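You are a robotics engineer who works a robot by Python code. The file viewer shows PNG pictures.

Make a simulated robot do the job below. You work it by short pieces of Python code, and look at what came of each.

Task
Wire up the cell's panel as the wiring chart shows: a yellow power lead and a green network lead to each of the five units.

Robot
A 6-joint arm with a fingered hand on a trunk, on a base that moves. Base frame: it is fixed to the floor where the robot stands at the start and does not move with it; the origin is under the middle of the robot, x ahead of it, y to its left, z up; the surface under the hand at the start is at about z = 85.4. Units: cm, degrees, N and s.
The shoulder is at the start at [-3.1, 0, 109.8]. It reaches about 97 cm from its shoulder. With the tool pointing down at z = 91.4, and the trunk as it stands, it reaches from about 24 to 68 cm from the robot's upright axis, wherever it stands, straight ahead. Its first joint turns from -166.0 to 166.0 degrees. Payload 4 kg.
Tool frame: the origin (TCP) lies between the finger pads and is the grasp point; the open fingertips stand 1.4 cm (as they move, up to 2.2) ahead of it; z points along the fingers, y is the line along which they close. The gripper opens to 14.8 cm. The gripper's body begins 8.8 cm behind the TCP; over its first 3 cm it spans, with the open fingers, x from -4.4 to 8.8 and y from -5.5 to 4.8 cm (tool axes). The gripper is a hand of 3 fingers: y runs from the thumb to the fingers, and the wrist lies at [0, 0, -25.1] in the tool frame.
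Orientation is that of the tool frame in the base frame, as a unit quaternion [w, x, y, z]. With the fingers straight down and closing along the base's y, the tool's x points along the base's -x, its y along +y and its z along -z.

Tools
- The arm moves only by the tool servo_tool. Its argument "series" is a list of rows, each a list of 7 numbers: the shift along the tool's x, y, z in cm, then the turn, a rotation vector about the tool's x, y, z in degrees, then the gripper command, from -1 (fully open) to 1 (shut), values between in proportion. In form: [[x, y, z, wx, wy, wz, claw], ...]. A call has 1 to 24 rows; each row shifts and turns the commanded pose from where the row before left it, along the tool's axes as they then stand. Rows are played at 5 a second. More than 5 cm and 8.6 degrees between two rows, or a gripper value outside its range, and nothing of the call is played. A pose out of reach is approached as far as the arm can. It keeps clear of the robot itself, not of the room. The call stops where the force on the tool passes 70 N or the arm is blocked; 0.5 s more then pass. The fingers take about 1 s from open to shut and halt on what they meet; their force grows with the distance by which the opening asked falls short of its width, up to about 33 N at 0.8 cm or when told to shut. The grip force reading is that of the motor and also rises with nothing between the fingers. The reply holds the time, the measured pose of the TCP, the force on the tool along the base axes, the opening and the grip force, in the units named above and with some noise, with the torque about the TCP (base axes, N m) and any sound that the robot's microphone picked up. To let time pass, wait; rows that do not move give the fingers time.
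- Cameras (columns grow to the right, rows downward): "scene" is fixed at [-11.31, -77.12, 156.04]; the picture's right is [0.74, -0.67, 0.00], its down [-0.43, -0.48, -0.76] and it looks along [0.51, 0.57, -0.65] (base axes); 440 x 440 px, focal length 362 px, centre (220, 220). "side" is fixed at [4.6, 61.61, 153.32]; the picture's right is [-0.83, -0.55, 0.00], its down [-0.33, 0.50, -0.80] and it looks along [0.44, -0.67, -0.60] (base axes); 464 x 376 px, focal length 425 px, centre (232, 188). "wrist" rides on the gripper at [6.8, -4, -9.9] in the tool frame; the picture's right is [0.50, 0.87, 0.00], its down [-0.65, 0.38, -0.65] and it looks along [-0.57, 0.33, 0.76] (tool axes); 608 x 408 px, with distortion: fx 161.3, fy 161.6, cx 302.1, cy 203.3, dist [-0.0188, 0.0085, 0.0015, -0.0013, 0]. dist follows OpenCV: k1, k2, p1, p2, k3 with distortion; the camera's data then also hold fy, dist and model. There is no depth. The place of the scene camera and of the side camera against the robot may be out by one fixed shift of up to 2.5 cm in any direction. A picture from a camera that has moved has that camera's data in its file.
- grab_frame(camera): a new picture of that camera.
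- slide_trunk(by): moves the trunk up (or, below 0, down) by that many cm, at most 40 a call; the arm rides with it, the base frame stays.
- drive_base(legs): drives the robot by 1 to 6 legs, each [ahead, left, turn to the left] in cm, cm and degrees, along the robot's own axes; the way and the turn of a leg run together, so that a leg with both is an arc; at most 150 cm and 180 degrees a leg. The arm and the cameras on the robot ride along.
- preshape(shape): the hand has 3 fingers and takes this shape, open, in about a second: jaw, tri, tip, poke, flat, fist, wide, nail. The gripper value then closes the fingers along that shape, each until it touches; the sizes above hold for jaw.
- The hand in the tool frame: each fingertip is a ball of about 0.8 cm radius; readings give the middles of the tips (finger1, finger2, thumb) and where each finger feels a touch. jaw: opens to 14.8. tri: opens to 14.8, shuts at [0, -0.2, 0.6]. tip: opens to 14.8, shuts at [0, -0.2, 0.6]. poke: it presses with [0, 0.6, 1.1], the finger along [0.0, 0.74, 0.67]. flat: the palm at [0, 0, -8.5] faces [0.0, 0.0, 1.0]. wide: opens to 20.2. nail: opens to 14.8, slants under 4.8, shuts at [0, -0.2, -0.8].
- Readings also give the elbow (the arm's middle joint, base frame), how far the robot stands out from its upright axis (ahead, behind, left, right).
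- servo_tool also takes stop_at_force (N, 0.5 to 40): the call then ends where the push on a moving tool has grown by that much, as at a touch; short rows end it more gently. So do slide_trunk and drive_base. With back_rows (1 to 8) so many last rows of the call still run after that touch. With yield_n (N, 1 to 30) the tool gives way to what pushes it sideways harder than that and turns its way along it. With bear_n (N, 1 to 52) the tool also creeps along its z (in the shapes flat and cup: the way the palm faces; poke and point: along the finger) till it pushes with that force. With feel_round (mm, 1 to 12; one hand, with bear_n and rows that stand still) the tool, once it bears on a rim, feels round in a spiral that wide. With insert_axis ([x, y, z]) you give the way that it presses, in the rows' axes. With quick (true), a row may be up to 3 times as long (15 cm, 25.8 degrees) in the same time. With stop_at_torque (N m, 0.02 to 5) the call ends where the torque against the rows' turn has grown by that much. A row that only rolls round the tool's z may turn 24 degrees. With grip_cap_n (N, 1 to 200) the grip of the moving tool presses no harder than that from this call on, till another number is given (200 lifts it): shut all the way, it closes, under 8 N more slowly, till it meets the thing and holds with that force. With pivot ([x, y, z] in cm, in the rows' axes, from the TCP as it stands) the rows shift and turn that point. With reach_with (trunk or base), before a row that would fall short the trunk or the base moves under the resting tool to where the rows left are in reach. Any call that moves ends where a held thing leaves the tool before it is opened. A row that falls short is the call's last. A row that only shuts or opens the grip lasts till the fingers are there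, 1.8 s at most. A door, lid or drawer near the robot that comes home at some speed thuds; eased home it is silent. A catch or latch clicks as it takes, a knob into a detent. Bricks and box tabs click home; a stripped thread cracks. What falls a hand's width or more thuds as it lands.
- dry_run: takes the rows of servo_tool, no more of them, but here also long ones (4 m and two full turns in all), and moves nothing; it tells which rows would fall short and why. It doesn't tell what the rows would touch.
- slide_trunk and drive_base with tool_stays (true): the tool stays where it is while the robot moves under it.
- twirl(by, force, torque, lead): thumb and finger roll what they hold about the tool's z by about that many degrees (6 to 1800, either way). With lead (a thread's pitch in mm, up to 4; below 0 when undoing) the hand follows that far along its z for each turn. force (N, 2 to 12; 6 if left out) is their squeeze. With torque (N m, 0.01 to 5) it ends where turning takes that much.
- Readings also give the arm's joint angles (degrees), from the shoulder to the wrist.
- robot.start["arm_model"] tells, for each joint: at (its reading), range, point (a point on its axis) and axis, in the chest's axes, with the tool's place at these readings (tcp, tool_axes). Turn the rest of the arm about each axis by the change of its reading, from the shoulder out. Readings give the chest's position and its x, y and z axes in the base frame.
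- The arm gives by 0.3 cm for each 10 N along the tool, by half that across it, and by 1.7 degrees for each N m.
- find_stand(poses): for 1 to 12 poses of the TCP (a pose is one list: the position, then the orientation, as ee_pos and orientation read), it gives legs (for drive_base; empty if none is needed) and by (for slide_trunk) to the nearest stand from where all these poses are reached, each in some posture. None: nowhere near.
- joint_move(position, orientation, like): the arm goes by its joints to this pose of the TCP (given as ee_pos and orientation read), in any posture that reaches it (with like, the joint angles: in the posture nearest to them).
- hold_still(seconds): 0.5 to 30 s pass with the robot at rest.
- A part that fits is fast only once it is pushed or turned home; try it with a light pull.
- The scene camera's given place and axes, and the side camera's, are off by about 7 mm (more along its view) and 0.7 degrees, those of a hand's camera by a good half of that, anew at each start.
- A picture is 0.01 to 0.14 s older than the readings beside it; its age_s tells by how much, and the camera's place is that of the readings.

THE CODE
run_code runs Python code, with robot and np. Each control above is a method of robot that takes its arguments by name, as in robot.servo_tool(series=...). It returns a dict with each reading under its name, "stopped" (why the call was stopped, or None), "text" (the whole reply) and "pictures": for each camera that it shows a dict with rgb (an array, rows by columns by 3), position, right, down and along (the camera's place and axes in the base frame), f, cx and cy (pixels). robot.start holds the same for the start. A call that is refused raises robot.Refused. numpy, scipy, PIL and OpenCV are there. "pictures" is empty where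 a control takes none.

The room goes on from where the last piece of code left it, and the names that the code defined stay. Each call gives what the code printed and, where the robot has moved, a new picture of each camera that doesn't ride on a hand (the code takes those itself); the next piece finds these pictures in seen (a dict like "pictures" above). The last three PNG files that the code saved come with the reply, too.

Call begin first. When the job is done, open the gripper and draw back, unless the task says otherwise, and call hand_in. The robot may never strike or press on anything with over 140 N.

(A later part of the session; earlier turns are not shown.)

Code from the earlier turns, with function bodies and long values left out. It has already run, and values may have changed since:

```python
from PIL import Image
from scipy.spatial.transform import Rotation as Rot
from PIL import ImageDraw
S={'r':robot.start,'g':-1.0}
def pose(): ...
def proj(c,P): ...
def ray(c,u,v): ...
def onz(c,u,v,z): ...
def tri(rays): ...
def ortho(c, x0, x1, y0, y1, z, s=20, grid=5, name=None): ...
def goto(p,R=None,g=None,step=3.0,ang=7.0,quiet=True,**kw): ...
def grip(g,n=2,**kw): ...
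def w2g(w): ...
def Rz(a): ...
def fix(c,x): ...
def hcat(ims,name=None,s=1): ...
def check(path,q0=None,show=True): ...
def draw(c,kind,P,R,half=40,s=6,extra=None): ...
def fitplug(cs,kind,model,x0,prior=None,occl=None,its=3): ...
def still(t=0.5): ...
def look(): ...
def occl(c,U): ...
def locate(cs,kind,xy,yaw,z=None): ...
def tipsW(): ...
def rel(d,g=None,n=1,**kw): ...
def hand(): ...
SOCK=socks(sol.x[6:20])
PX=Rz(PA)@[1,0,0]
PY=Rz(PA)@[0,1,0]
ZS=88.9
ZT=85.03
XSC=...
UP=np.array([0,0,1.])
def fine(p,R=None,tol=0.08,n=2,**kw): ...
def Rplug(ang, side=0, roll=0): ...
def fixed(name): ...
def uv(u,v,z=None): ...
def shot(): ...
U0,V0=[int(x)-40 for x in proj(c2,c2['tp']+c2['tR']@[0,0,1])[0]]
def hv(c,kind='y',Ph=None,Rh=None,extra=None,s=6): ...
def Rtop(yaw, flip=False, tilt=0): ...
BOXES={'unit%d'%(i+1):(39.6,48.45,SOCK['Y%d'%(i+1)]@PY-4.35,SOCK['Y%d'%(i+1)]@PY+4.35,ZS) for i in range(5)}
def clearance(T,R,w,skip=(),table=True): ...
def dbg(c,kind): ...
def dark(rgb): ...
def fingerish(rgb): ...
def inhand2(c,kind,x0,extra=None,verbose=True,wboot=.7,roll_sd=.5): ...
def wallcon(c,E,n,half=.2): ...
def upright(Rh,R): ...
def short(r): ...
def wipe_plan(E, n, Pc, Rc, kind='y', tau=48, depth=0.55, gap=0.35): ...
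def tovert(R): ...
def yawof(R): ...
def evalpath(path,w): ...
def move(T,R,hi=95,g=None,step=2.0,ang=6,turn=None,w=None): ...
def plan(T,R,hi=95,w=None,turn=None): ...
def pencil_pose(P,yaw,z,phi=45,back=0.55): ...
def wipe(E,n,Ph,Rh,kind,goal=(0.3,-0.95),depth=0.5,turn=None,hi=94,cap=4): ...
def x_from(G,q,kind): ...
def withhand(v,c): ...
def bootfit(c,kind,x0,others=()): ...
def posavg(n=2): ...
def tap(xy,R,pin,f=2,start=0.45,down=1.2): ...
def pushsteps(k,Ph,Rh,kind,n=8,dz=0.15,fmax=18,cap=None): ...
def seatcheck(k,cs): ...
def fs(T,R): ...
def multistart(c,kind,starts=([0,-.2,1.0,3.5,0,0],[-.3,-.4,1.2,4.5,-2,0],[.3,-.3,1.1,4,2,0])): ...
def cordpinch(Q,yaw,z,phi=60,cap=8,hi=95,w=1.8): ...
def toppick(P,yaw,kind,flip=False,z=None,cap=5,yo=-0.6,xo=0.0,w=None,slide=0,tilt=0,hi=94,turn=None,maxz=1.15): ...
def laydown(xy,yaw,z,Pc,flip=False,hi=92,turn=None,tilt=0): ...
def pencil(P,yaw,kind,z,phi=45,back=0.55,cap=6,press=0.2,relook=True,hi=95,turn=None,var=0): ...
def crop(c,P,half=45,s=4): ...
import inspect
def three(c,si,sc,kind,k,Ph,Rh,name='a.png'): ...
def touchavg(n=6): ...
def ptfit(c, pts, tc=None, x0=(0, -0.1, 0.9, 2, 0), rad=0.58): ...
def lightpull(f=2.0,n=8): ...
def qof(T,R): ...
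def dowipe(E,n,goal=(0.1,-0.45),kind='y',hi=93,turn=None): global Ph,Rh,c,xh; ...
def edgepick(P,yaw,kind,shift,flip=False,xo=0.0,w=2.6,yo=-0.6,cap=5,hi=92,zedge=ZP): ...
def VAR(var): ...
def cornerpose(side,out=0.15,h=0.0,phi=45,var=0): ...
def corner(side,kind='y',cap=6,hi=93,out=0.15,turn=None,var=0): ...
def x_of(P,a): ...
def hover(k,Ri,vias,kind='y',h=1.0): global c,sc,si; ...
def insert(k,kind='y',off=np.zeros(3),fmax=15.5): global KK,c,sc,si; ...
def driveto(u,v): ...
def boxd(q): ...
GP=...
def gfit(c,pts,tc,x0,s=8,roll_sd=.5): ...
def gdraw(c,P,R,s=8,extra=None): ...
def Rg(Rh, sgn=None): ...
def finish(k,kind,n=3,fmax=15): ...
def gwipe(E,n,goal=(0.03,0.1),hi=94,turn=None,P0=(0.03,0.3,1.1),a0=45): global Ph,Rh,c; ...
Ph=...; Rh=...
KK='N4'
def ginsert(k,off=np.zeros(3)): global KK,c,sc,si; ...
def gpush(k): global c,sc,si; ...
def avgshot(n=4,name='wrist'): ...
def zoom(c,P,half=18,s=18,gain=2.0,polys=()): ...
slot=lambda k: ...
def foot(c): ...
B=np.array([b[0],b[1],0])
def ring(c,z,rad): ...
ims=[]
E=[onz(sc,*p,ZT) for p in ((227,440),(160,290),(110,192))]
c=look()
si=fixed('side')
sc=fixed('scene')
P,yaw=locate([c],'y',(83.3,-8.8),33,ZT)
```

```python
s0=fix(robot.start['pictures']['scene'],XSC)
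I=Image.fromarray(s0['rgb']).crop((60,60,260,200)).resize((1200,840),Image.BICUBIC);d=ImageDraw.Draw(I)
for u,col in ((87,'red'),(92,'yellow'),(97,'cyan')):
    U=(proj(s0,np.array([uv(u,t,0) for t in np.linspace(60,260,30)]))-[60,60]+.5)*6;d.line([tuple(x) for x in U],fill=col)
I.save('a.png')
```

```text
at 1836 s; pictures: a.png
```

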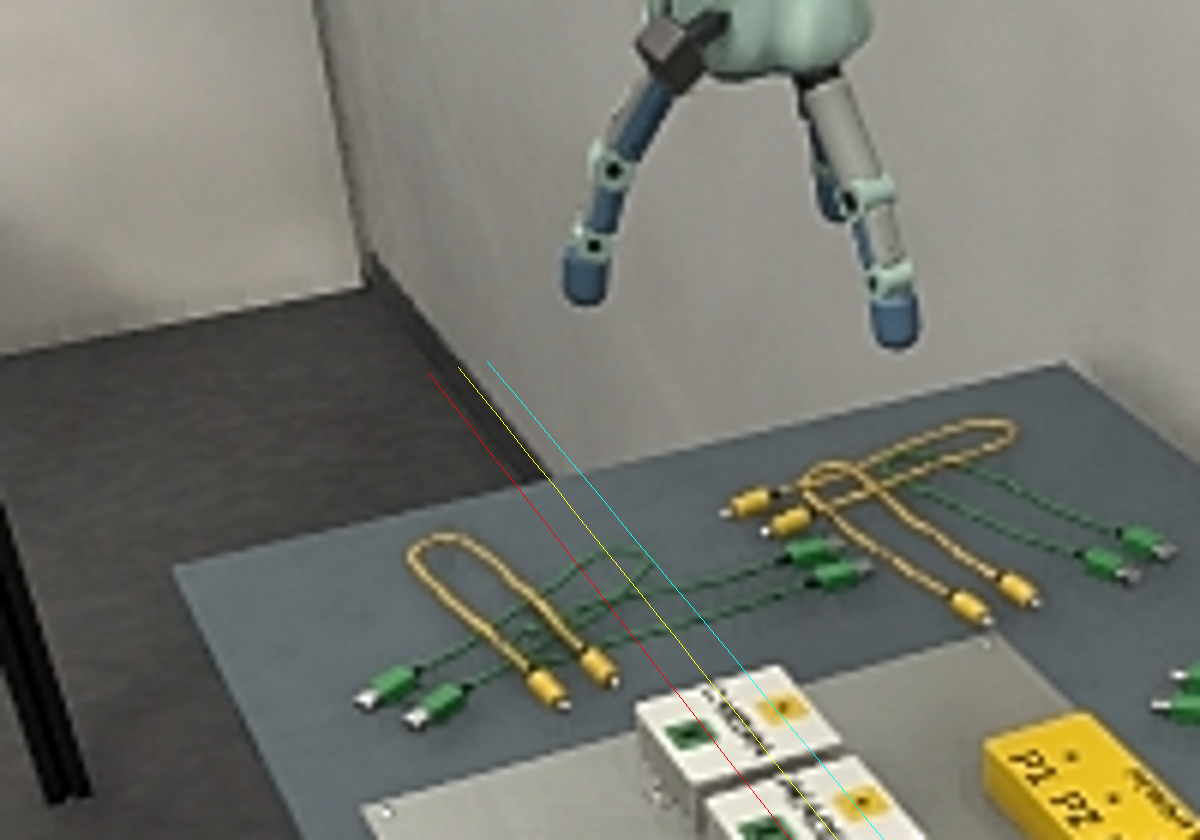

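```python
BOXES['wall']=(88.7,120,-150,200,300)
goto([72,-6,98],g=w2g(2.4),step=2)
R=Rtop(yaw,True);T=P+UP*.3;print(clearance(T-R@[0,-.55,0],R,2.4),qof(T,R))
goto([72,-6,98],Rtop(125));goto([72,-6,98],R)
ok=toppick(P,yaw,'y',flip=True,z=ZT,hi=91,yo=-0.5,w=2.3);print(ok)
c=shot();ims=[hv(S['c0'],s=5),hv(c,s=5)];hcat(ims,'a.png')
```

```text
[(-0.46, 'wall', 'body'), (0.18, 'table', 'f1.0')] (array([  12.,   72.,    0.,   12.,    2.,   86., -133.]), np.float64(0.38), 10)
no path [None, None, None, None, None, None, None]
Traceback (most recent call last):
  File "code198", line 6, in <module>
    ok=toppick(P,yaw,'y',flip=True,z=ZT,hi=91,yo=-0.5,w=2.3);print(ok)
  File "code103", line 5, in toppick
    move(T+a*slide+UP*3,R,hi,g=w2g(w),w=w,turn=turn);fine(T+a*slide+UP*1.3,R,stop_at_force=4,n=1);S['c0']=shot()
    ~~~~^^^^^^^^^^^^^^^^^^^^^^^^^^^^^^^^^^^^^^^^^^^^
  File "code82", line 35, in move
    if path is None: raise Exception('no path')
                     ^^^^^^^^^^^^^^^^^^^^^^^^^^
Exception: no path
at 1844 s; pictures: scene, side
```

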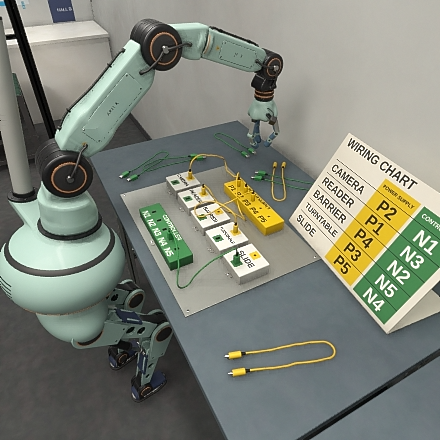

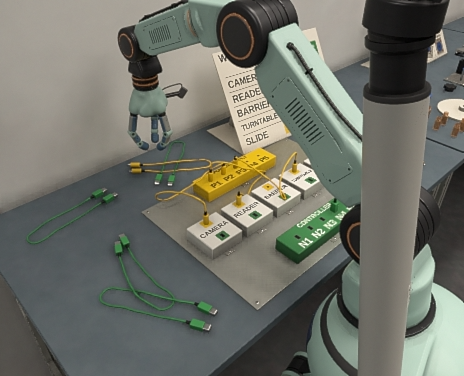

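```python
def leanR(deg): return Rot.from_rotvec(-PY*np.radians(deg)).as_matrix()   # tool tip swings outward (+PX)
def toppick(P,yaw,kind,flip=False,z=None,cap=5,yo=-0.6,xo=0.0,w=None,hi=94,turn=None,maxz=1.15,lean=0):
    z=ZT if z is None else z;w=w or (2.4 if kind=='y' else 2.7)
    R=leanR(lean)@Rtop(yaw,flip);T=np.array([P[0],P[1],z+.87])-R@[-xo if flip else xo,yo,.6]
    move(T+UP*3,R,hi,g=w2g(w),w=w,turn=turn);fine(T+UP*1.3,R,stop_at_force=4,n=1);S['c0']=shot()
    r=rel([0,0,-1.5],None,8,stop_at_force=3)
    still();tz=tipsW()[:,2]-z;print('down',tz,S['r'].get('touch'))
    if tz.max()>maxz: print('NOT DOWN');return False
    grip(1,3,grip_cap_n=cap);rel(UP*1.5,None,3);still();hand();t=S['r'].get('touch');return bool(t and t[2] and (t[0] or t[1]))
R=leanR(3)@Rtop(yaw,True);print(R[:,2],clearance(T-R@[0,-.5,0],R,2.3),qof(T+UP*4,R))
ok=toppick(P,yaw,'y',flip=True,z=ZT,hi=91,yo=-0.5,w=2.3,lean=3);print(ok)
c=shot();ims=[hv(S['c0'],s=5),hv(c,s=5)];hcat(ims,'a.png')
```

```text
[ 0.05 -0.01 -1.  ] [(0.03, 'table', 'f1.0'), (0.82, 'wall', 'body')] (array([  12.,   63.,    0.,   24.,    2.,   80., -133.]), np.float64(0.0), 22)
down [0.93 0.99 1.  ] [[1.42, 1.21, 1.54], None, None]
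tips [[1.2, 0.85, 0.51], [-1.23, 0.72, 0.51], [-0.03, -1.62, 0.59]] w 1.62 gf 3.5 F [-0.01, -0.11, -0.12] {'touch': [[0.93, 0.33, 0.74], [-1.26, 0.11, 0.84], [-0.05, -0.99, 0.89]]} None
True
at 1854 s; pictures: scene, side, a.png
```

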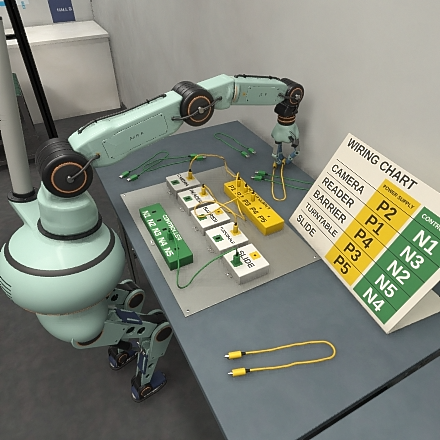

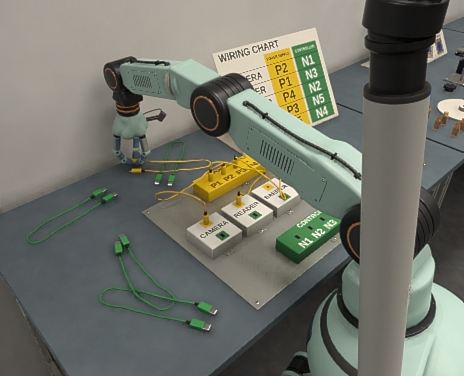

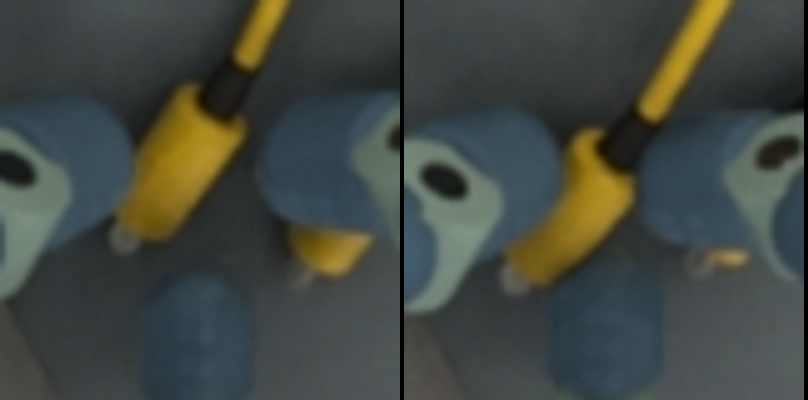

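```python
R0=pose()[1];goto([80.5,-6,91.5],R0,step=1.5);goto([75,-0.5,92],Rtop(50,True),step=1.5)
laydown((69,2.0),70,ZT,np.array([0,-.5,.6]),flip=True,hi=91)
move([68,-8,99],Rtop(180),hi=97,g=w2g(12),w=12);c=look();ortho(c,58,90,-30,10,ZT+.3,22).save('a.png')
```

```text
laid: tips [1.05 0.95 1.02] [[0.91, 0.21, 0.65], [-1.24, 0.09, 0.67], [-0.07, -1.06, 0.82]]
at 1870 s; pictures: scene, side, a.png
```

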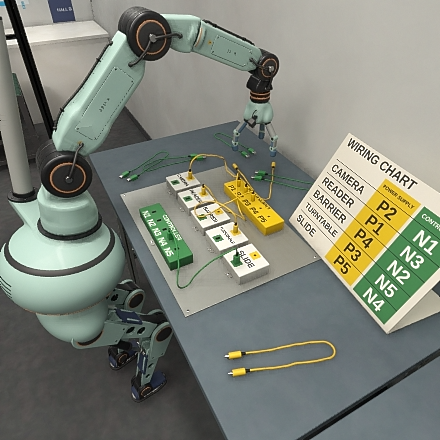

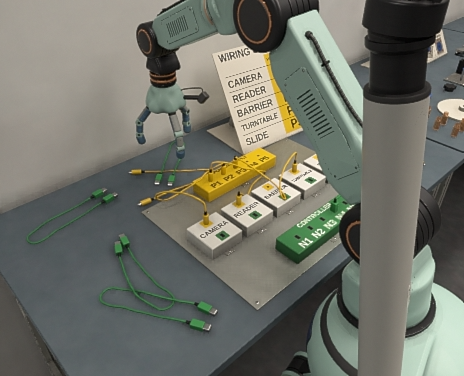

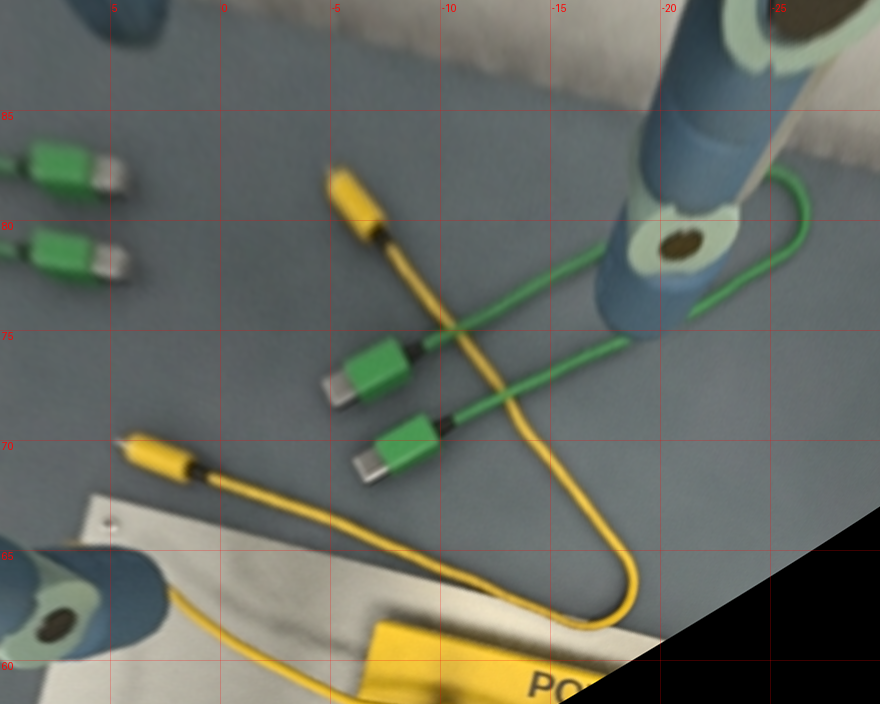

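```python
P,yaw=locate([c],'g',(69.6,-8.6),118,ZT)
ok=toppick(P,yaw,'g',z=ZT,hi=95,cap=7);print(ok);c=shot();hcat([hv(S['c0'],s=5),hv(c,s=5)],'a.png')
def leanto(az,deg): return Rot.from_rotvec(-Rz(az)[:,1]*np.radians(deg)).as_matrix()
path=[([72,-12,100],Rtop(118)),([71,-12,118],leanto(-15,20)@Rtop(110)),([68,-10,135],leanto(-15,45)@Rtop(100)),([64,-12,147],leanto(-20,55)@Rtop(90)),([50,-30,147],leanto(-45,45)@Rtop(50)),([42,-53,147],leanto(-65,55)@Rtop(10)),([42,-53,130],leanto(-65,45)@Rtop(0))]
print(check(path))
```

```text
plug [69.69 -8.61 85.61] yaw 120.1 rms 0.116
down [0.76 0.94 0.89] [[1.64, 1.16, 1.5], None, None]
tips [[1.4, 0.84, 0.45], [-1.24, 0.86, 0.39], [-0.04, -1.69, 0.57]] w 1.98 gf 5.1 F [0.04, -0.11, 0.17] {'touch': [[1.12, 0.41, 0.58], [-1.14, 0.17, 0.56], [0.01, -1.11, 0.58]]} None
True
[ 72 -12 100] [ 17.  35.   0.  63.   3.  73. -46.] margin 42 err 0.00 j6min 73
[ 71 -12 118] [ 19.  15.   0.  70.   4.  66. -39.] margin 47 err 0.00 j6min 66
[ 68 -10 135] [ 19.  -4.   0.  78.   6.  52. -29.] margin 56 err 0.00 j6min 52
[ 64 -12 147] [ 24.  -8.   0.  68.   6.  57. -22.] margin 58 err 0.00 j6min 57
[ 50 -30 147] [ 55.  -3.   0.  57.  13.  75. -10.] margin 40 err 0.00 j6min 64
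[ 42 -53 147] [72. 18.  0. 39. 12. 65. 13.] margin 37 err 0.00 j6min 65
[ 42 -53 130] [69. 12.  0. 72. 12. 48. 20.] margin 57 err 0.00 j6min 48
True
at 1881 s; pictures: scene, side, a.png
```

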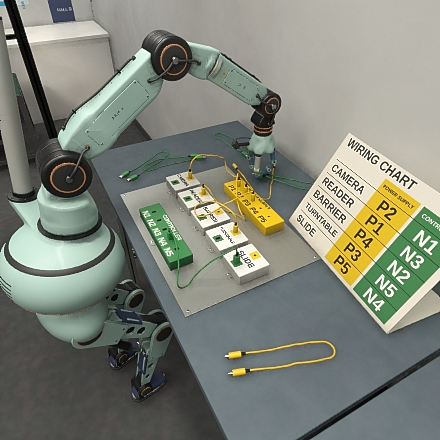

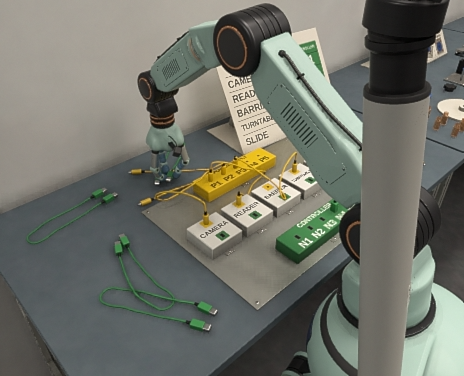

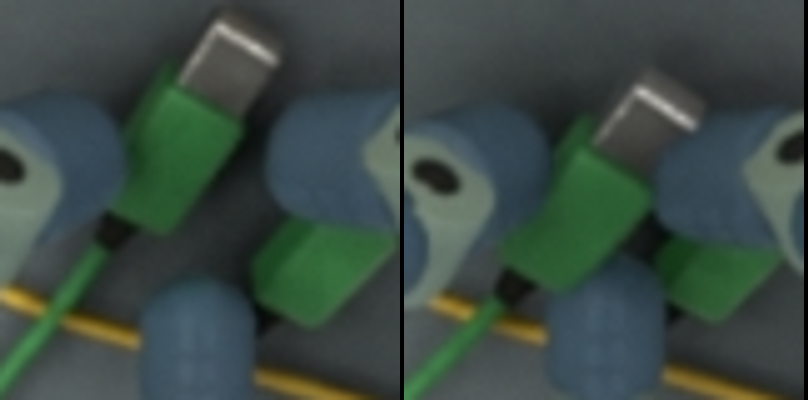

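```python
def carry(path,step=1.5,ang=4,f=3):
    for p_,R_ in path:
        r=goto(p_,R_,step=step,ang=ang)
        if r['stopped'] or not r.get('touch'): print('STOP at',pose()[0]);return False
    return True
ok=carry([([70,-7,100],Rtop(118)),([70.5,-6,118],leanto(-15,20)@Rtop(110)),([71,-7,133],leanto(-15,45)@Rtop(100))]);still(1);hand()
```

```text
tips [[1.4, 0.84, 0.45], [-1.46, 0.81, 0.44], [-0.04, -1.69, 0.57]] w 1.99 gf 4.9 F [-0.27, -0.08, -0.4] {'touch': [[1.19, 0.33, 0.51], [-1.35, 0.19, 0.5], [0.01, -1.25, 0.58]]} None
at 1891 s; pictures: scene, side
```

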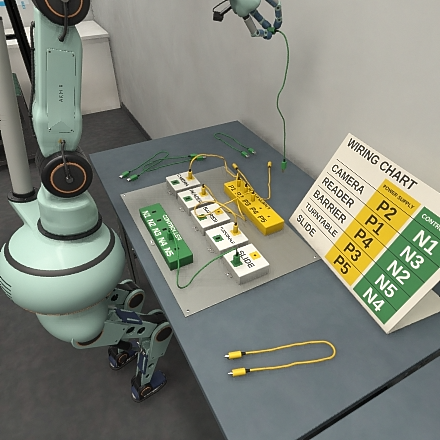

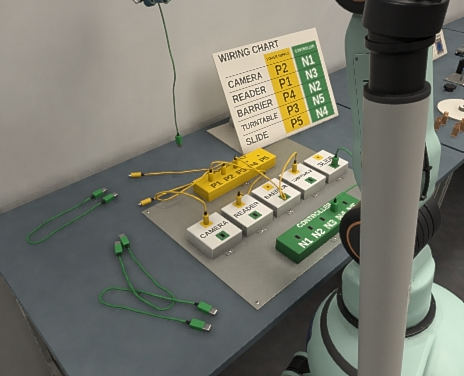

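```python
print(tri([ray(fixed('scene'),283,165),ray(fixed('side'),179,140)]),pose()[0])
ok=carry([([64,-10,145],leanto(-20,55)@Rtop(90)),([48,-28,145],leanto(-45,45)@Rtop(50)),([41,-49,145],leanto(-65,55)@Rtop(10)),([41,-50,133],leanto(-65,45)@Rtop(0))]);still(2);hand()
```

```text
(array([ 72.42, -16.49,  93.36]), [0.04507976369220502, 0.04507976369219467]) [ 71.08  -7.1  132.93]
goto: err 16.86 cm 26.2 deg pos [59.15, -15.36, 145.04] F [0.0, -1.1, -2.0] w 2.15 gf 6.4 q [29.1, -13.1, 0.0, 75.1, 4.2, 57.1, -14.4] stop: None
goto: err 36.44 cm 55.8 deg pos [60.3, -18.1, 145.73] F [-0.9, 0.3, -1.3] w 2.1 gf 7.0 q [30.9, -9.5, 0.0, 70.6, 3.6, 57.4, -11.3] stop: None
tips [[1.46, 0.82, 0.45], [-1.3, 0.7, 0.44], [-0.01, -1.8, 0.67]] w 2.05 gf 7.1 F [-0.1, -0.13, -0.38] {'touch': [[1.3, 0.19, 0.42], [-1.15, 0.18, 1.13], [0.0, -1.15, 0.56]]} None
at 1911 s; pictures: scene, side
```

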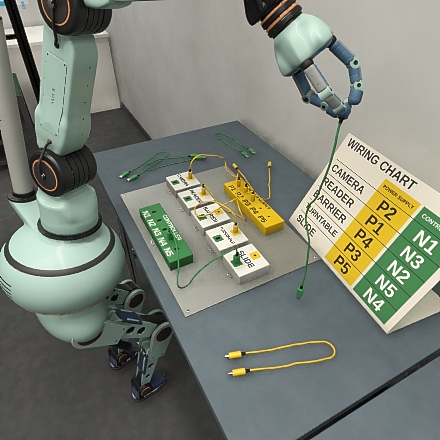

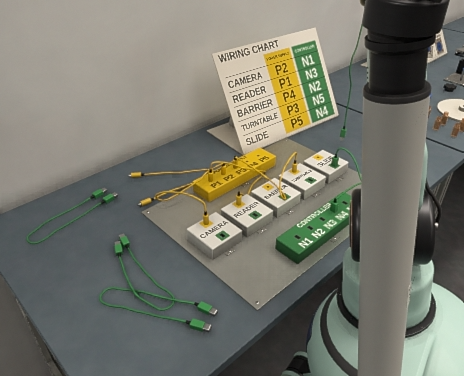

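```python
def carry(path,step=1.5,ang=4,held=True):
    for p_,R_ in path:
        r=goto(p_,R_,step=step,ang=ang)
        if r['stopped'] or (held and not r.get('touch')) or np.linalg.norm(pose()[0]-p_)>1.5: print('STOP at',pose()[0],r['text'][-300:]);return False
    return True
Q=tri([ray(fixed('scene'),300,292),ray(fixed('side'),343,132)]);print(Q,pose()[0])
path=[([41,-51,127],leanto(-65,35)@Rtop(-5)),([38,-50,122],leanto(-65,25)@Rtop(-10)),([27,-46,111],Rtop(-14)),([25,-45,104],Rtop(-14))]
print(check(path));ok=carry(path);still(1);hand()
```

```text
(array([ 37.83, -51.69,  89.67]), [0.09392127230218, 0.09392127230215867]) [ 40.89 -49.95 132.84]
[ 41 -51 127] [69. 14.  0. 70. 11. 58. 26.] margin 57 err 0.00 j6min 58
[ 38 -50 122] [71. 16.  0. 71. 12. 65. 28.] margin 50 err 0.00 j6min 65
[ 27 -46 111] [78. 23.  0. 78. 10. 78. 24.] margin 37 err 0.00 j6min 72
[ 25 -45 104] [79. 23.  0. 90. 10. 66. 21.] margin 49 err 0.00 j6min 66
True
tips [[1.46, 0.82, 0.45], [-1.3, 0.66, 0.54], [0.08, -1.65, 0.55]] w 1.93 gf 7.5 F [0.02, -0.12, -0.31] {'touch': [[1.27, 0.3, 0.5], [-1.33, 0.19, 1.16], [0.06, -1.2, 0.69]]} None
at 1920 s; pictures: scene, side
```

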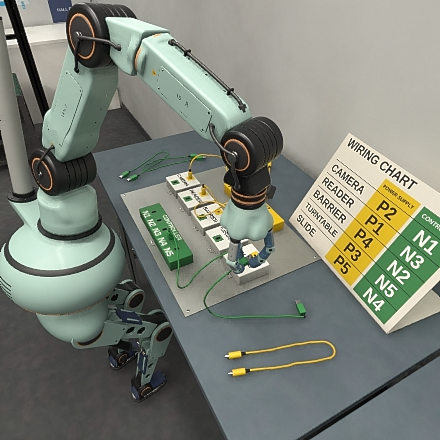

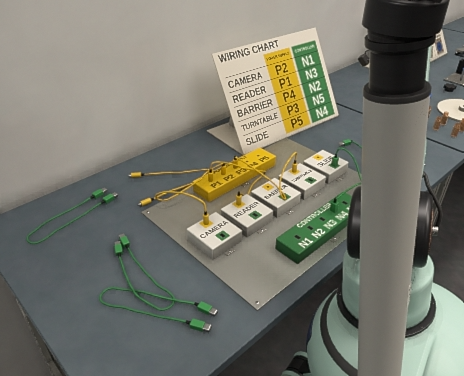

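```python
laydown(uv(41,-36.5,0)[:2],5,ZT,np.array([0,-.5,.6]),hi=95)
rel(UP*10,w2g(12),4);c=look();ortho(c,8,52,-66,-28,ZT+.4,17).save('a.png')
goto([45,-35,106],Rtop(20));driveto(6,9);driveto(3,-14);sc=fixed('scene')
```

```text
laid: tips [1.91 1.8  1.8 ] [[1.27, 0.3, 0.51], [-1.25, 0.27, 1.18], [-0.02, -1.23, 0.63]]
base [7.84, 7.38, -0.1] uv 5.774248088202927 9.08779725873574 None
base [-0.84, -14.43, -0.0] uv 2.7501952635662166 -14.190381461125629 None
at 1935 s; pictures: scene, side, a.png
```

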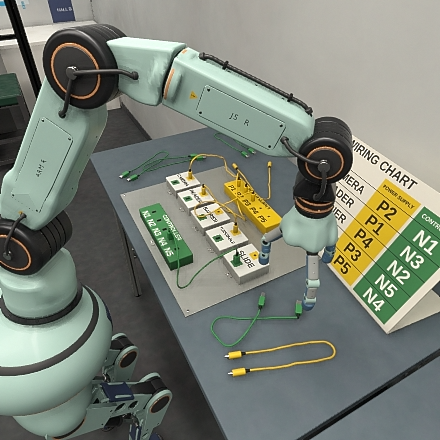

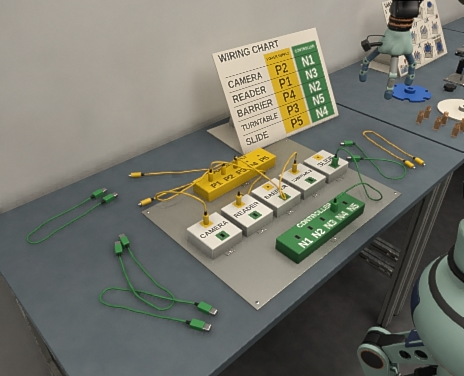

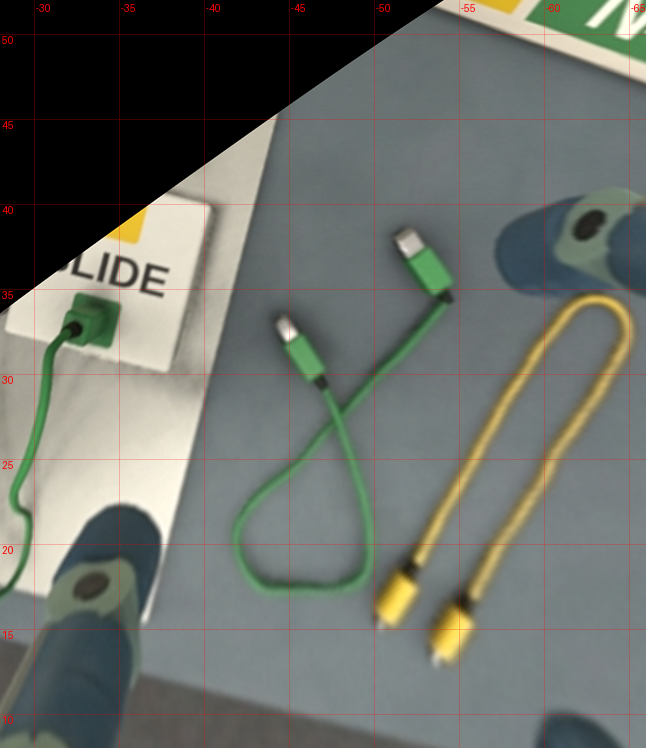

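```python
T,R=pencil_pose([31.3,-45.7,86],33,ZT);move(T+UP*6,R,100,g=w2g(7),w=7);c=look();sc=fixed('scene')
def flatr(roll):
    zc=ZT+(.58 if roll==0 else .72)
    return lambda x:(np.array([x[0],x[1],zc]),Rz(x[2]*10)@Rot.from_euler('x',roll,degrees=True).as_matrix())
ims=[]
for xy in ((31.3,-45.7),(36.2,-53.2)):
  for roll in (0,90):
    x,e=fitplug([c,sc],'g',flatr(roll),[xy[0],xy[1],3.3],occl=occl);print(roll,x,e);ims.append(draw(c,'g',*flatr(roll)(x),30,6))
hcat(ims,'a.png')
```

```text
0 [ 31.38 -45.59   3.71] 0.30096039732832564
90 [ 31.37 -45.65   3.54] 0.27804993458808464
0 [ 36.33 -52.93   3.55] 0.10407038171805097
90 [ 36.29 -52.95   4.09] 0.2529128302624896
at 1941 s; pictures: scene, side, a.png
```

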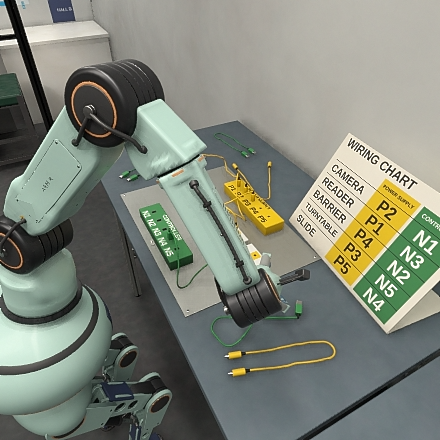

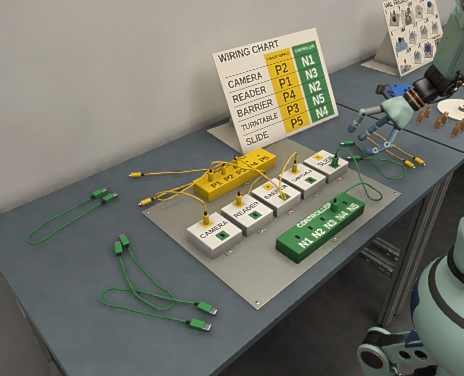

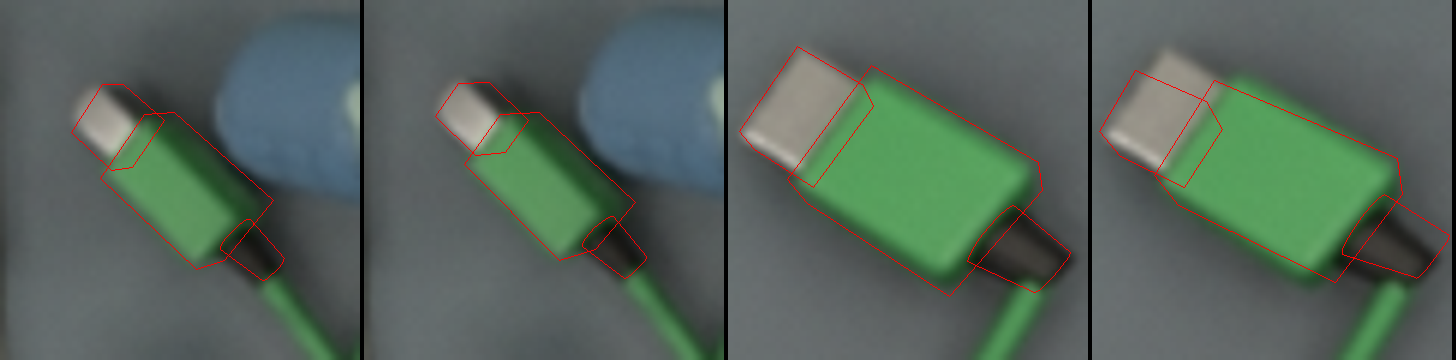

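```python
GD={}
def setg(narrow):
    GD.update(narrow=narrow,**(dict(w=.57,h=.7,tw=.4,th=.575) if narrow else dict(w=.7,h=.57,tw=.575,th=.4)));w,h,tw,th=[GD[k] for k in ('w','h','tw','th')]
    GP.update({'tFR':(2.45,tw,-th),'tBR':(2.45,tw,th),'tFL':(2.45,-tw,-th),'tBL':(2.45,-tw,th),'fTR':(1.3,w,-h),'fTL':(1.3,-w,-h),'fBR':(1.3,w,h),'rTL':(-1.3,-w,-h),'rTR':(-1.3,w,-h),'rBR':(-1.3,w,h),'rBL':(-1.3,-w,h)})
def boxd(q):
    b=np.abs(q[...,1:])-[GD['w']+.02,GD['h']+.02];return np.linalg.norm(np.maximum(b,0),axis=-1)+np.minimum(b.max(-1),0)
def gdraw(c,P,R,s=8,extra=None):
    I=hv(c,s=s,extra=extra);d=ImageDraw.Draw(I);Pw=c['tp']+c['tR']@P;Rw=c['tR']@R
    for (a0,a1,w,h) in ((-1.3,1.3,GD['w'],GD['h']),(1.3,2.45,GD['tw'],GD['th'])):
        V=np.array([[a,b,e] for a in (a0,a1) for b in (-w,w) for e in (-h,h)]);U=(proj(c,Pw+V@Rw.T)-[U0,V0]+.5)*s;cam=(c['position']-Pw)@Rw
        for i in range(8):
            for j in range(i):
                df=np.abs(V[i]-V[j])>1e-6
                if df.sum()==1:
                    cen=np.array([(a0+a1)/2,0,0])
                    if any((cam[k]-V[i][k])*np.sign(V[i][k]-cen[k])>0 for k in range(3) if not df[k]): d.line([tuple(U[i]),tuple(U[j])],fill=(255,0,0))
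    u=(proj(c,Pw+Rw@[-2.3,0,0])[0]-[U0,V0]+.5)*s;d.ellipse([u[0]-3,u[1]-3,u[0]+3,u[1]+3],outline=(255,0,0));return I
def Rg(Rh,sgn=None):
    R0=pose()[1];A=PY if GD['narrow'] else PX
    o=[np.stack([-UP,s_*A,np.cross(-UP,s_*A)],1)@Rh.T for s_ in ((1,-1) if sgn is None else (sgn,))]
    return min(o,key=lambda R:Rot.from_matrix(R0.T@R).magnitude())
def foot(c):
    Pw=c['tp']+c['tR']@Ph;Rw=c['tR']@Rh;return [Pw+Rw@[2.45,a*GD['tw'],b*GD['th']] for a,b in ((1,1),(1,-1),(-1,-1),(-1,1))]
def gwipe(E,n,goal=(0.03,0.1),hi=94,turn=None,P0=(0.03,0.3,1.1),a0=45,var=0):
    global Ph,Rh,c
    Rv=VAR(var)[0].T
    if P0 is not None: Ph=Rv@np.array(P0);Rh=Rv@Rplug(a0)
    g=Rv@np.array([goal[0],goal[1]+(-.17 if GD['narrow'] else 0),0])
    ok=wipe(E-n*(.17 if GD['narrow'] else 0)*0,n,Ph,Rh,'g',goal=g[:2],hi=hi,turn=turn)
    rel(-n*1.8+UP*.7,None,3);grip(1,2,grip_cap_n=8);still();c=avgshot(3);hand()
    hcat(S['ims']+[hv(S['c'],s=4)],'b.png');hv(c,s=8).save('c.png');return ok
setg(True)
ok=pencil(np.array([31.37,-45.65,85.75]),35.4,'g',ZT,hi=92,relook=False);print(ok)
if ok: print(gwipe(uv(46.3,BOXES['unit5'][2],ZS)-PY*.17,PY,goal=(0.03,0.1),hi=93,P0=(0.03,0.2,1.05)))
```

```text
clear [(3.41, 'panel', 'f2.0tip'), (5.2, 'unit5', 'f3.0tip')]
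down [0.85 0.81 2.78] [[1.19, 1.17, 1.4], [-1.26, 1.21, 1.42], None]
tips [[1.39, 0.65, 0.66], [-1.25, 0.54, 0.64], [-0.08, -0.76, 0.38]] w 1.04 gf 6.0 F [0.21, 0.05, 0.25] {'touch': [[0.8, 0.7, 0.6], [-0.69, 0.64, 0.43], [0.15, -0.27, 0.89]]} None
True
wipe dist 1.46 [(1.1, 'unit5', 'f3.0tip'), (4.25, 'G5', 'f3.1')]
goto: err 0.16 cm 0.4 deg pos [37.14, -40.99, 91.87] F [0.1, 0.1, 0.3] w 1.1 gf 4.2 q [34.3, 21.4, 0.0, 104.8, 7.5, 46.0, 64.9] stop: stopped in row 3: the held thing left the tool; the commanded pose is now the measured one
tips [[1.38, 0.77, 0.49], [-1.33, 0.53, 0.39], [0.04, -0.83, 0.4]] w 1.1 gf 3.9 F [-0.51, -0.65, 0.14] {'touch': [[0.83, 0.69, 0.66], [-0.78, 0.52, 0.56], None]} None
tips [[1.32, 0.6, 0.52], [-1.27, 0.46, 0.5], [-0.04, -0.52, 0.42]] w 1.07 gf 8.1 F [-0.19, 0.27, 0.03] {'touch': [[0.81, 0.63, 0.53], [-0.73, 0.35, 0.46], [0.04, -0.04, 0.66]]} None
True
at 1973 s; pictures: scene, side, a.png, b.png, c.png
```

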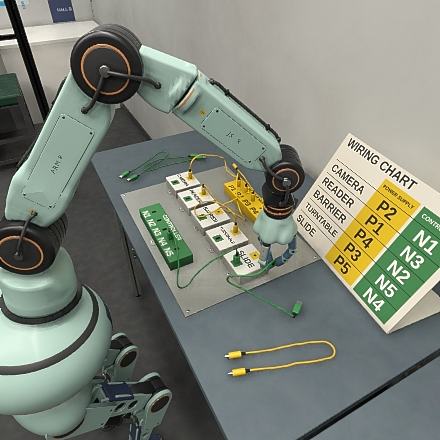

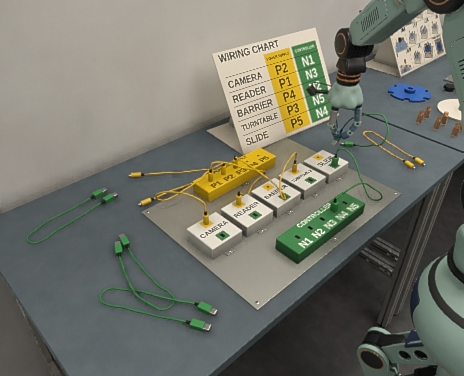

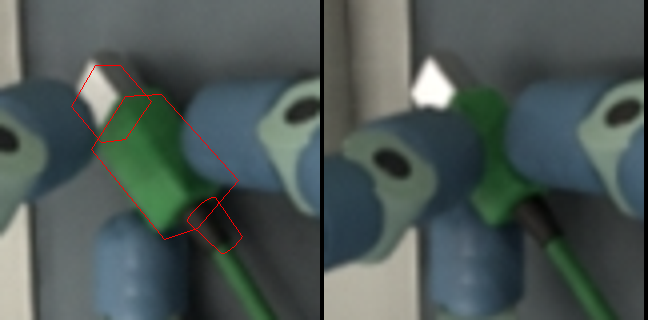

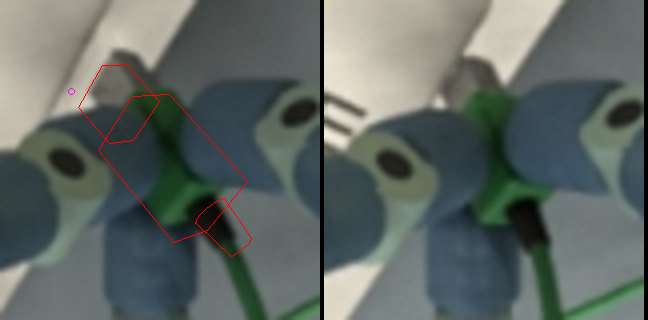

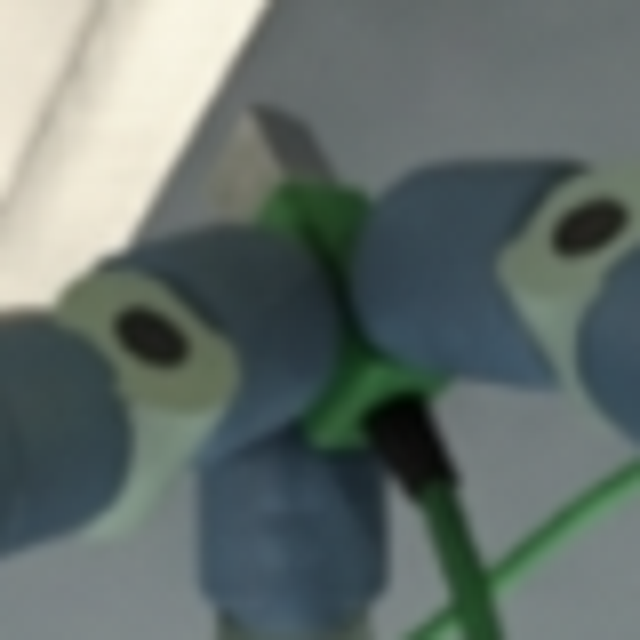

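```python
tc,_=touchavg(3);pts=dict(tFR=(252,105),tBR=(303,122),tFL=(208,178),fTR=(285,183),rTL=(307,443),rTR=(372,360),rBR=(447,378),boot=(437,482));ims=[]
for nar in (True,False):
    setg(nar);Ph,Rh,xh=gfit(c,pts,tc,[0,.4,1.2,3,0,0],roll_sd=1);ims.append(gdraw(c,Ph,Rh))
hcat(ims,'a.png')
```

```text
gfit [ 0.04  0.21  1.46 28.56  3.22  1.5 ] res [-1.87  1.18  2.5   1.77 -0.52 -1.96 -1.34 -1.77  0.46 -1.17  0.33  0.34  4.22 -0.72 -0.48  0.39  3.62  1.02 -1.41  0.15] tip [ 0.18 -0.96  3.61]
gfit [ 0.05  0.13  1.35 27.79  2.69 -2.42] res [-0.11  0.43  1.05 -0.37 -0.24  1.1  -0.65 -2.23  0.07  1.04  0.99 -0.27  3.03 -2.2  -1.52  0.9   0.69 -1.42 -1.24 -0.24] tip [ 0.16 -1.01  3.52]
at 1974 s; pictures: scene, side, a.png
```

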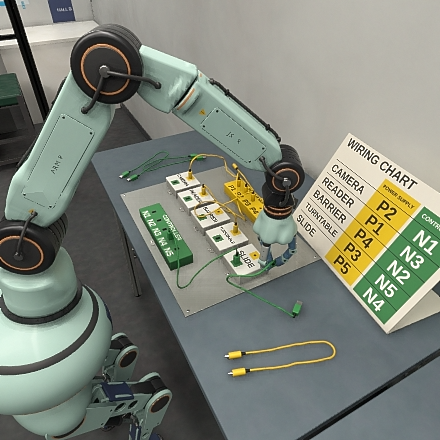

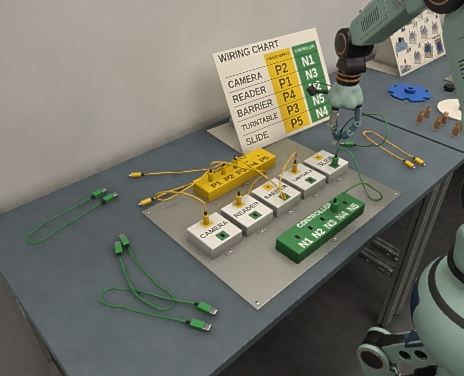

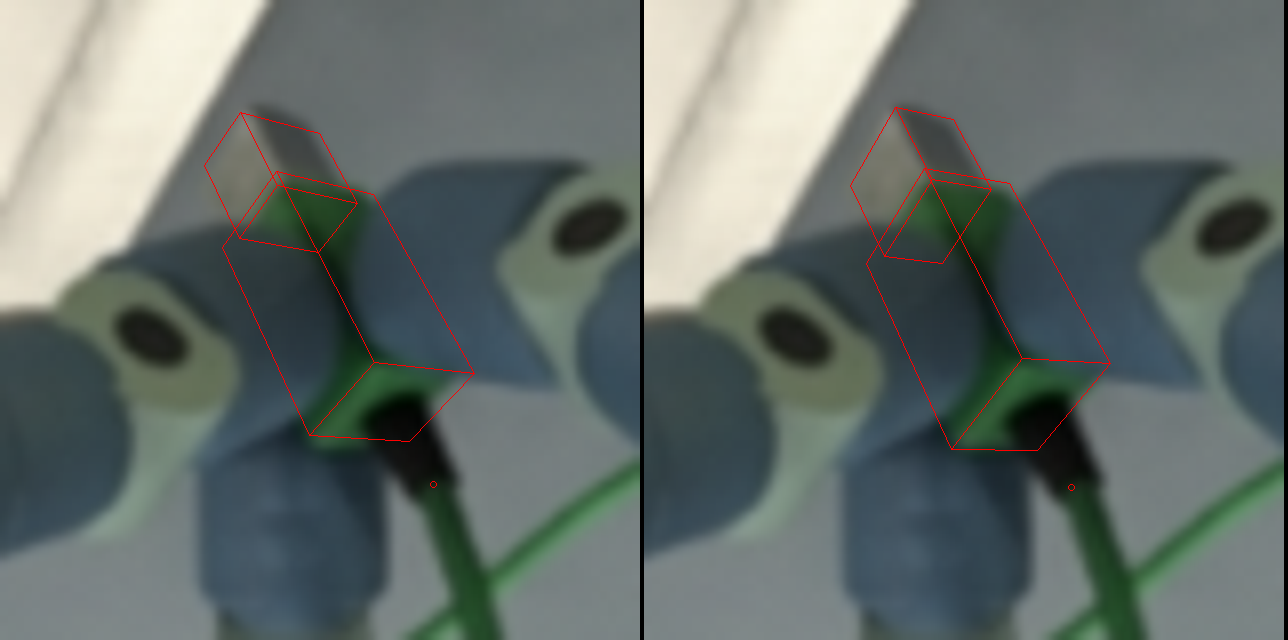

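```python
pts.pop('fTR');pts.pop('rBR');Ph,Rh,xh=gfit(c,pts,tc,[0,.2,1.3,2.8,0,0],roll_sd=.3)
def ghover(k,vias,sgn=None):
    global KK
    KK=k;Ri=Rg(Rh,sgn);T=SOCK[k]-Ri@(Ph+2.45*Rh[:,0]);print(clearance(T-UP*1.15,Ri,1.3),qof(T,Ri))
    hover(k,Ri,vias,'g',h=0.7);gtap(k,np.zeros(3),first=True)
def gtap(k,off,first=False):
    global c
    if not first: rel(UP*.6)
    ca=avgshot(2) if first else None
    dz=tap((SOCK[k]+off)[:2],Rg(Rh),Ph+2.45*Rh[:,0],f=2,start=0.4,down=1.2);c=avgshot()
    pl=[(slot(k),(255,0,255)),(foot(c),(255,0,0))];gain=2.4 if k[0]=='N' else 1.5
    hcat(([gdraw(ca,Ph,Rh,s=7,extra=[SOCK[k]])] if first else [])+[zoom(c,SOCK[k],15,18,gain),zoom(c,SOCK[k],15,18,gain,pl)],'a.png')
ghover('G4',[pose()[0]+UP*7,[37,-27,101]])
```

```text
gfit [ 0.07  0.13  1.39 28.3   2.28 -2.28] res [-0.25  0.01  0.86 -0.82 -0.37  0.75  0.54  0.4   1.47 -1.05 -0.93  0.05  0.11 -0.82 -0.75 -0.76] tip [ 0.17 -1.03  3.55]
[(0.43, 'unit4', 'f3.0tip'), (1.51, 'Y4', 'f1.1')] (array([ -2.,  17.,   0., 114., -33.,  55., 131.]), np.float64(0.0), 33)
tips [[1.26, 0.68, 0.48], [-1.29, 0.5, 0.56], [-0.02, -0.67, 0.36]] w 1.1 gf 8.2 F [0.21, -0.01, -0.35] {'touch': [[0.75, 0.57, 0.52], [-0.69, 0.44, 0.5], [-0.02, -0.09, 0.77]]} None
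sockoff None
tap at [0. 0.] -> tip off [-0.07 -0.03 -0.18] F [-0.11  0.16  0.46] stopped
at 1995 s; pictures: scene, side, a.png
```

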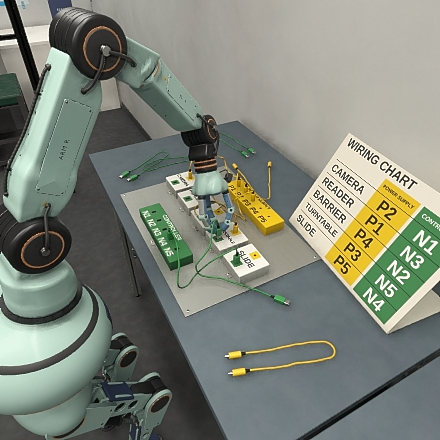

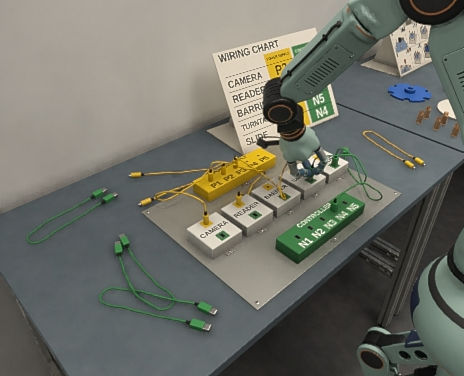

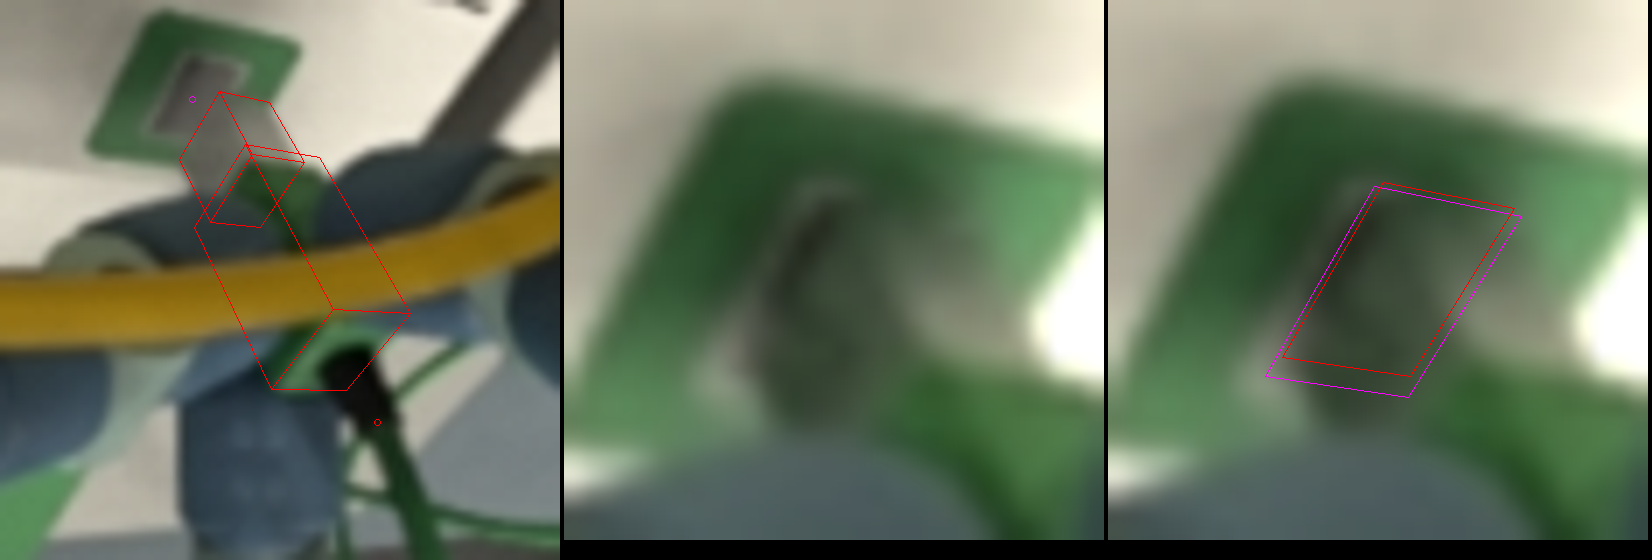

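```python
gtap('G4',PY*.15);Image.open('a.png').save('b.png');print(gpush('G4'))
```

```text
tap at [0.   0.15] -> tip off [-0.1  -0.01 -0.4 ] F [-0.06 -0.39  0.07] stopped
tip [-0.1   0.14 -0.46] F [-0.19 -0.03  2.97] gf 8.1 tips [ 1.26  0.68  0.48 -1.29  0.5   0.56 -0.01 -0.61  0.28] []
tip [-0.09  0.28 -0.57] F [0.19 0.04 3.89] gf 7.9 tips [ 1.26  0.68  0.48 -1.29  0.5   0.56  0.01 -0.5   0.33] []
tip [-0.13  0.19 -0.77] F [0.06 0.1  4.25] gf 7.8 tips [ 1.26  0.68  0.48 -1.29  0.5   0.56  0.01 -0.5   0.33] []
tip [-0.24  0.24 -0.88] F [0.25 0.37 6.73] gf 7.8 tips [ 1.26  0.68  0.48 -1.29  0.5   0.56  0.01 -0.5   0.33] []
tip [-0.16  0.15 -0.95] F [-0.18  0.14  9.68] gf 8.1 tips [ 1.26  0.68  0.48 -1.29  0.5   0.56  0.01 -0.5   0.33] []
deep 0.54
tips [[1.26, 0.68, 0.48], [-1.29, 0.5, 0.56], [0.01, -0.5, 0.33]] w 1.02 gf 8.1 F [-0.14, 0.18, 9.68] {'touch': [[0.74, 0.56, 0.6], [-0.78, 0.52, 0.5], [0.0, 0.11, 0.62]]} None
False
at 2008 s; pictures: scene, side, b.png, a.png
```

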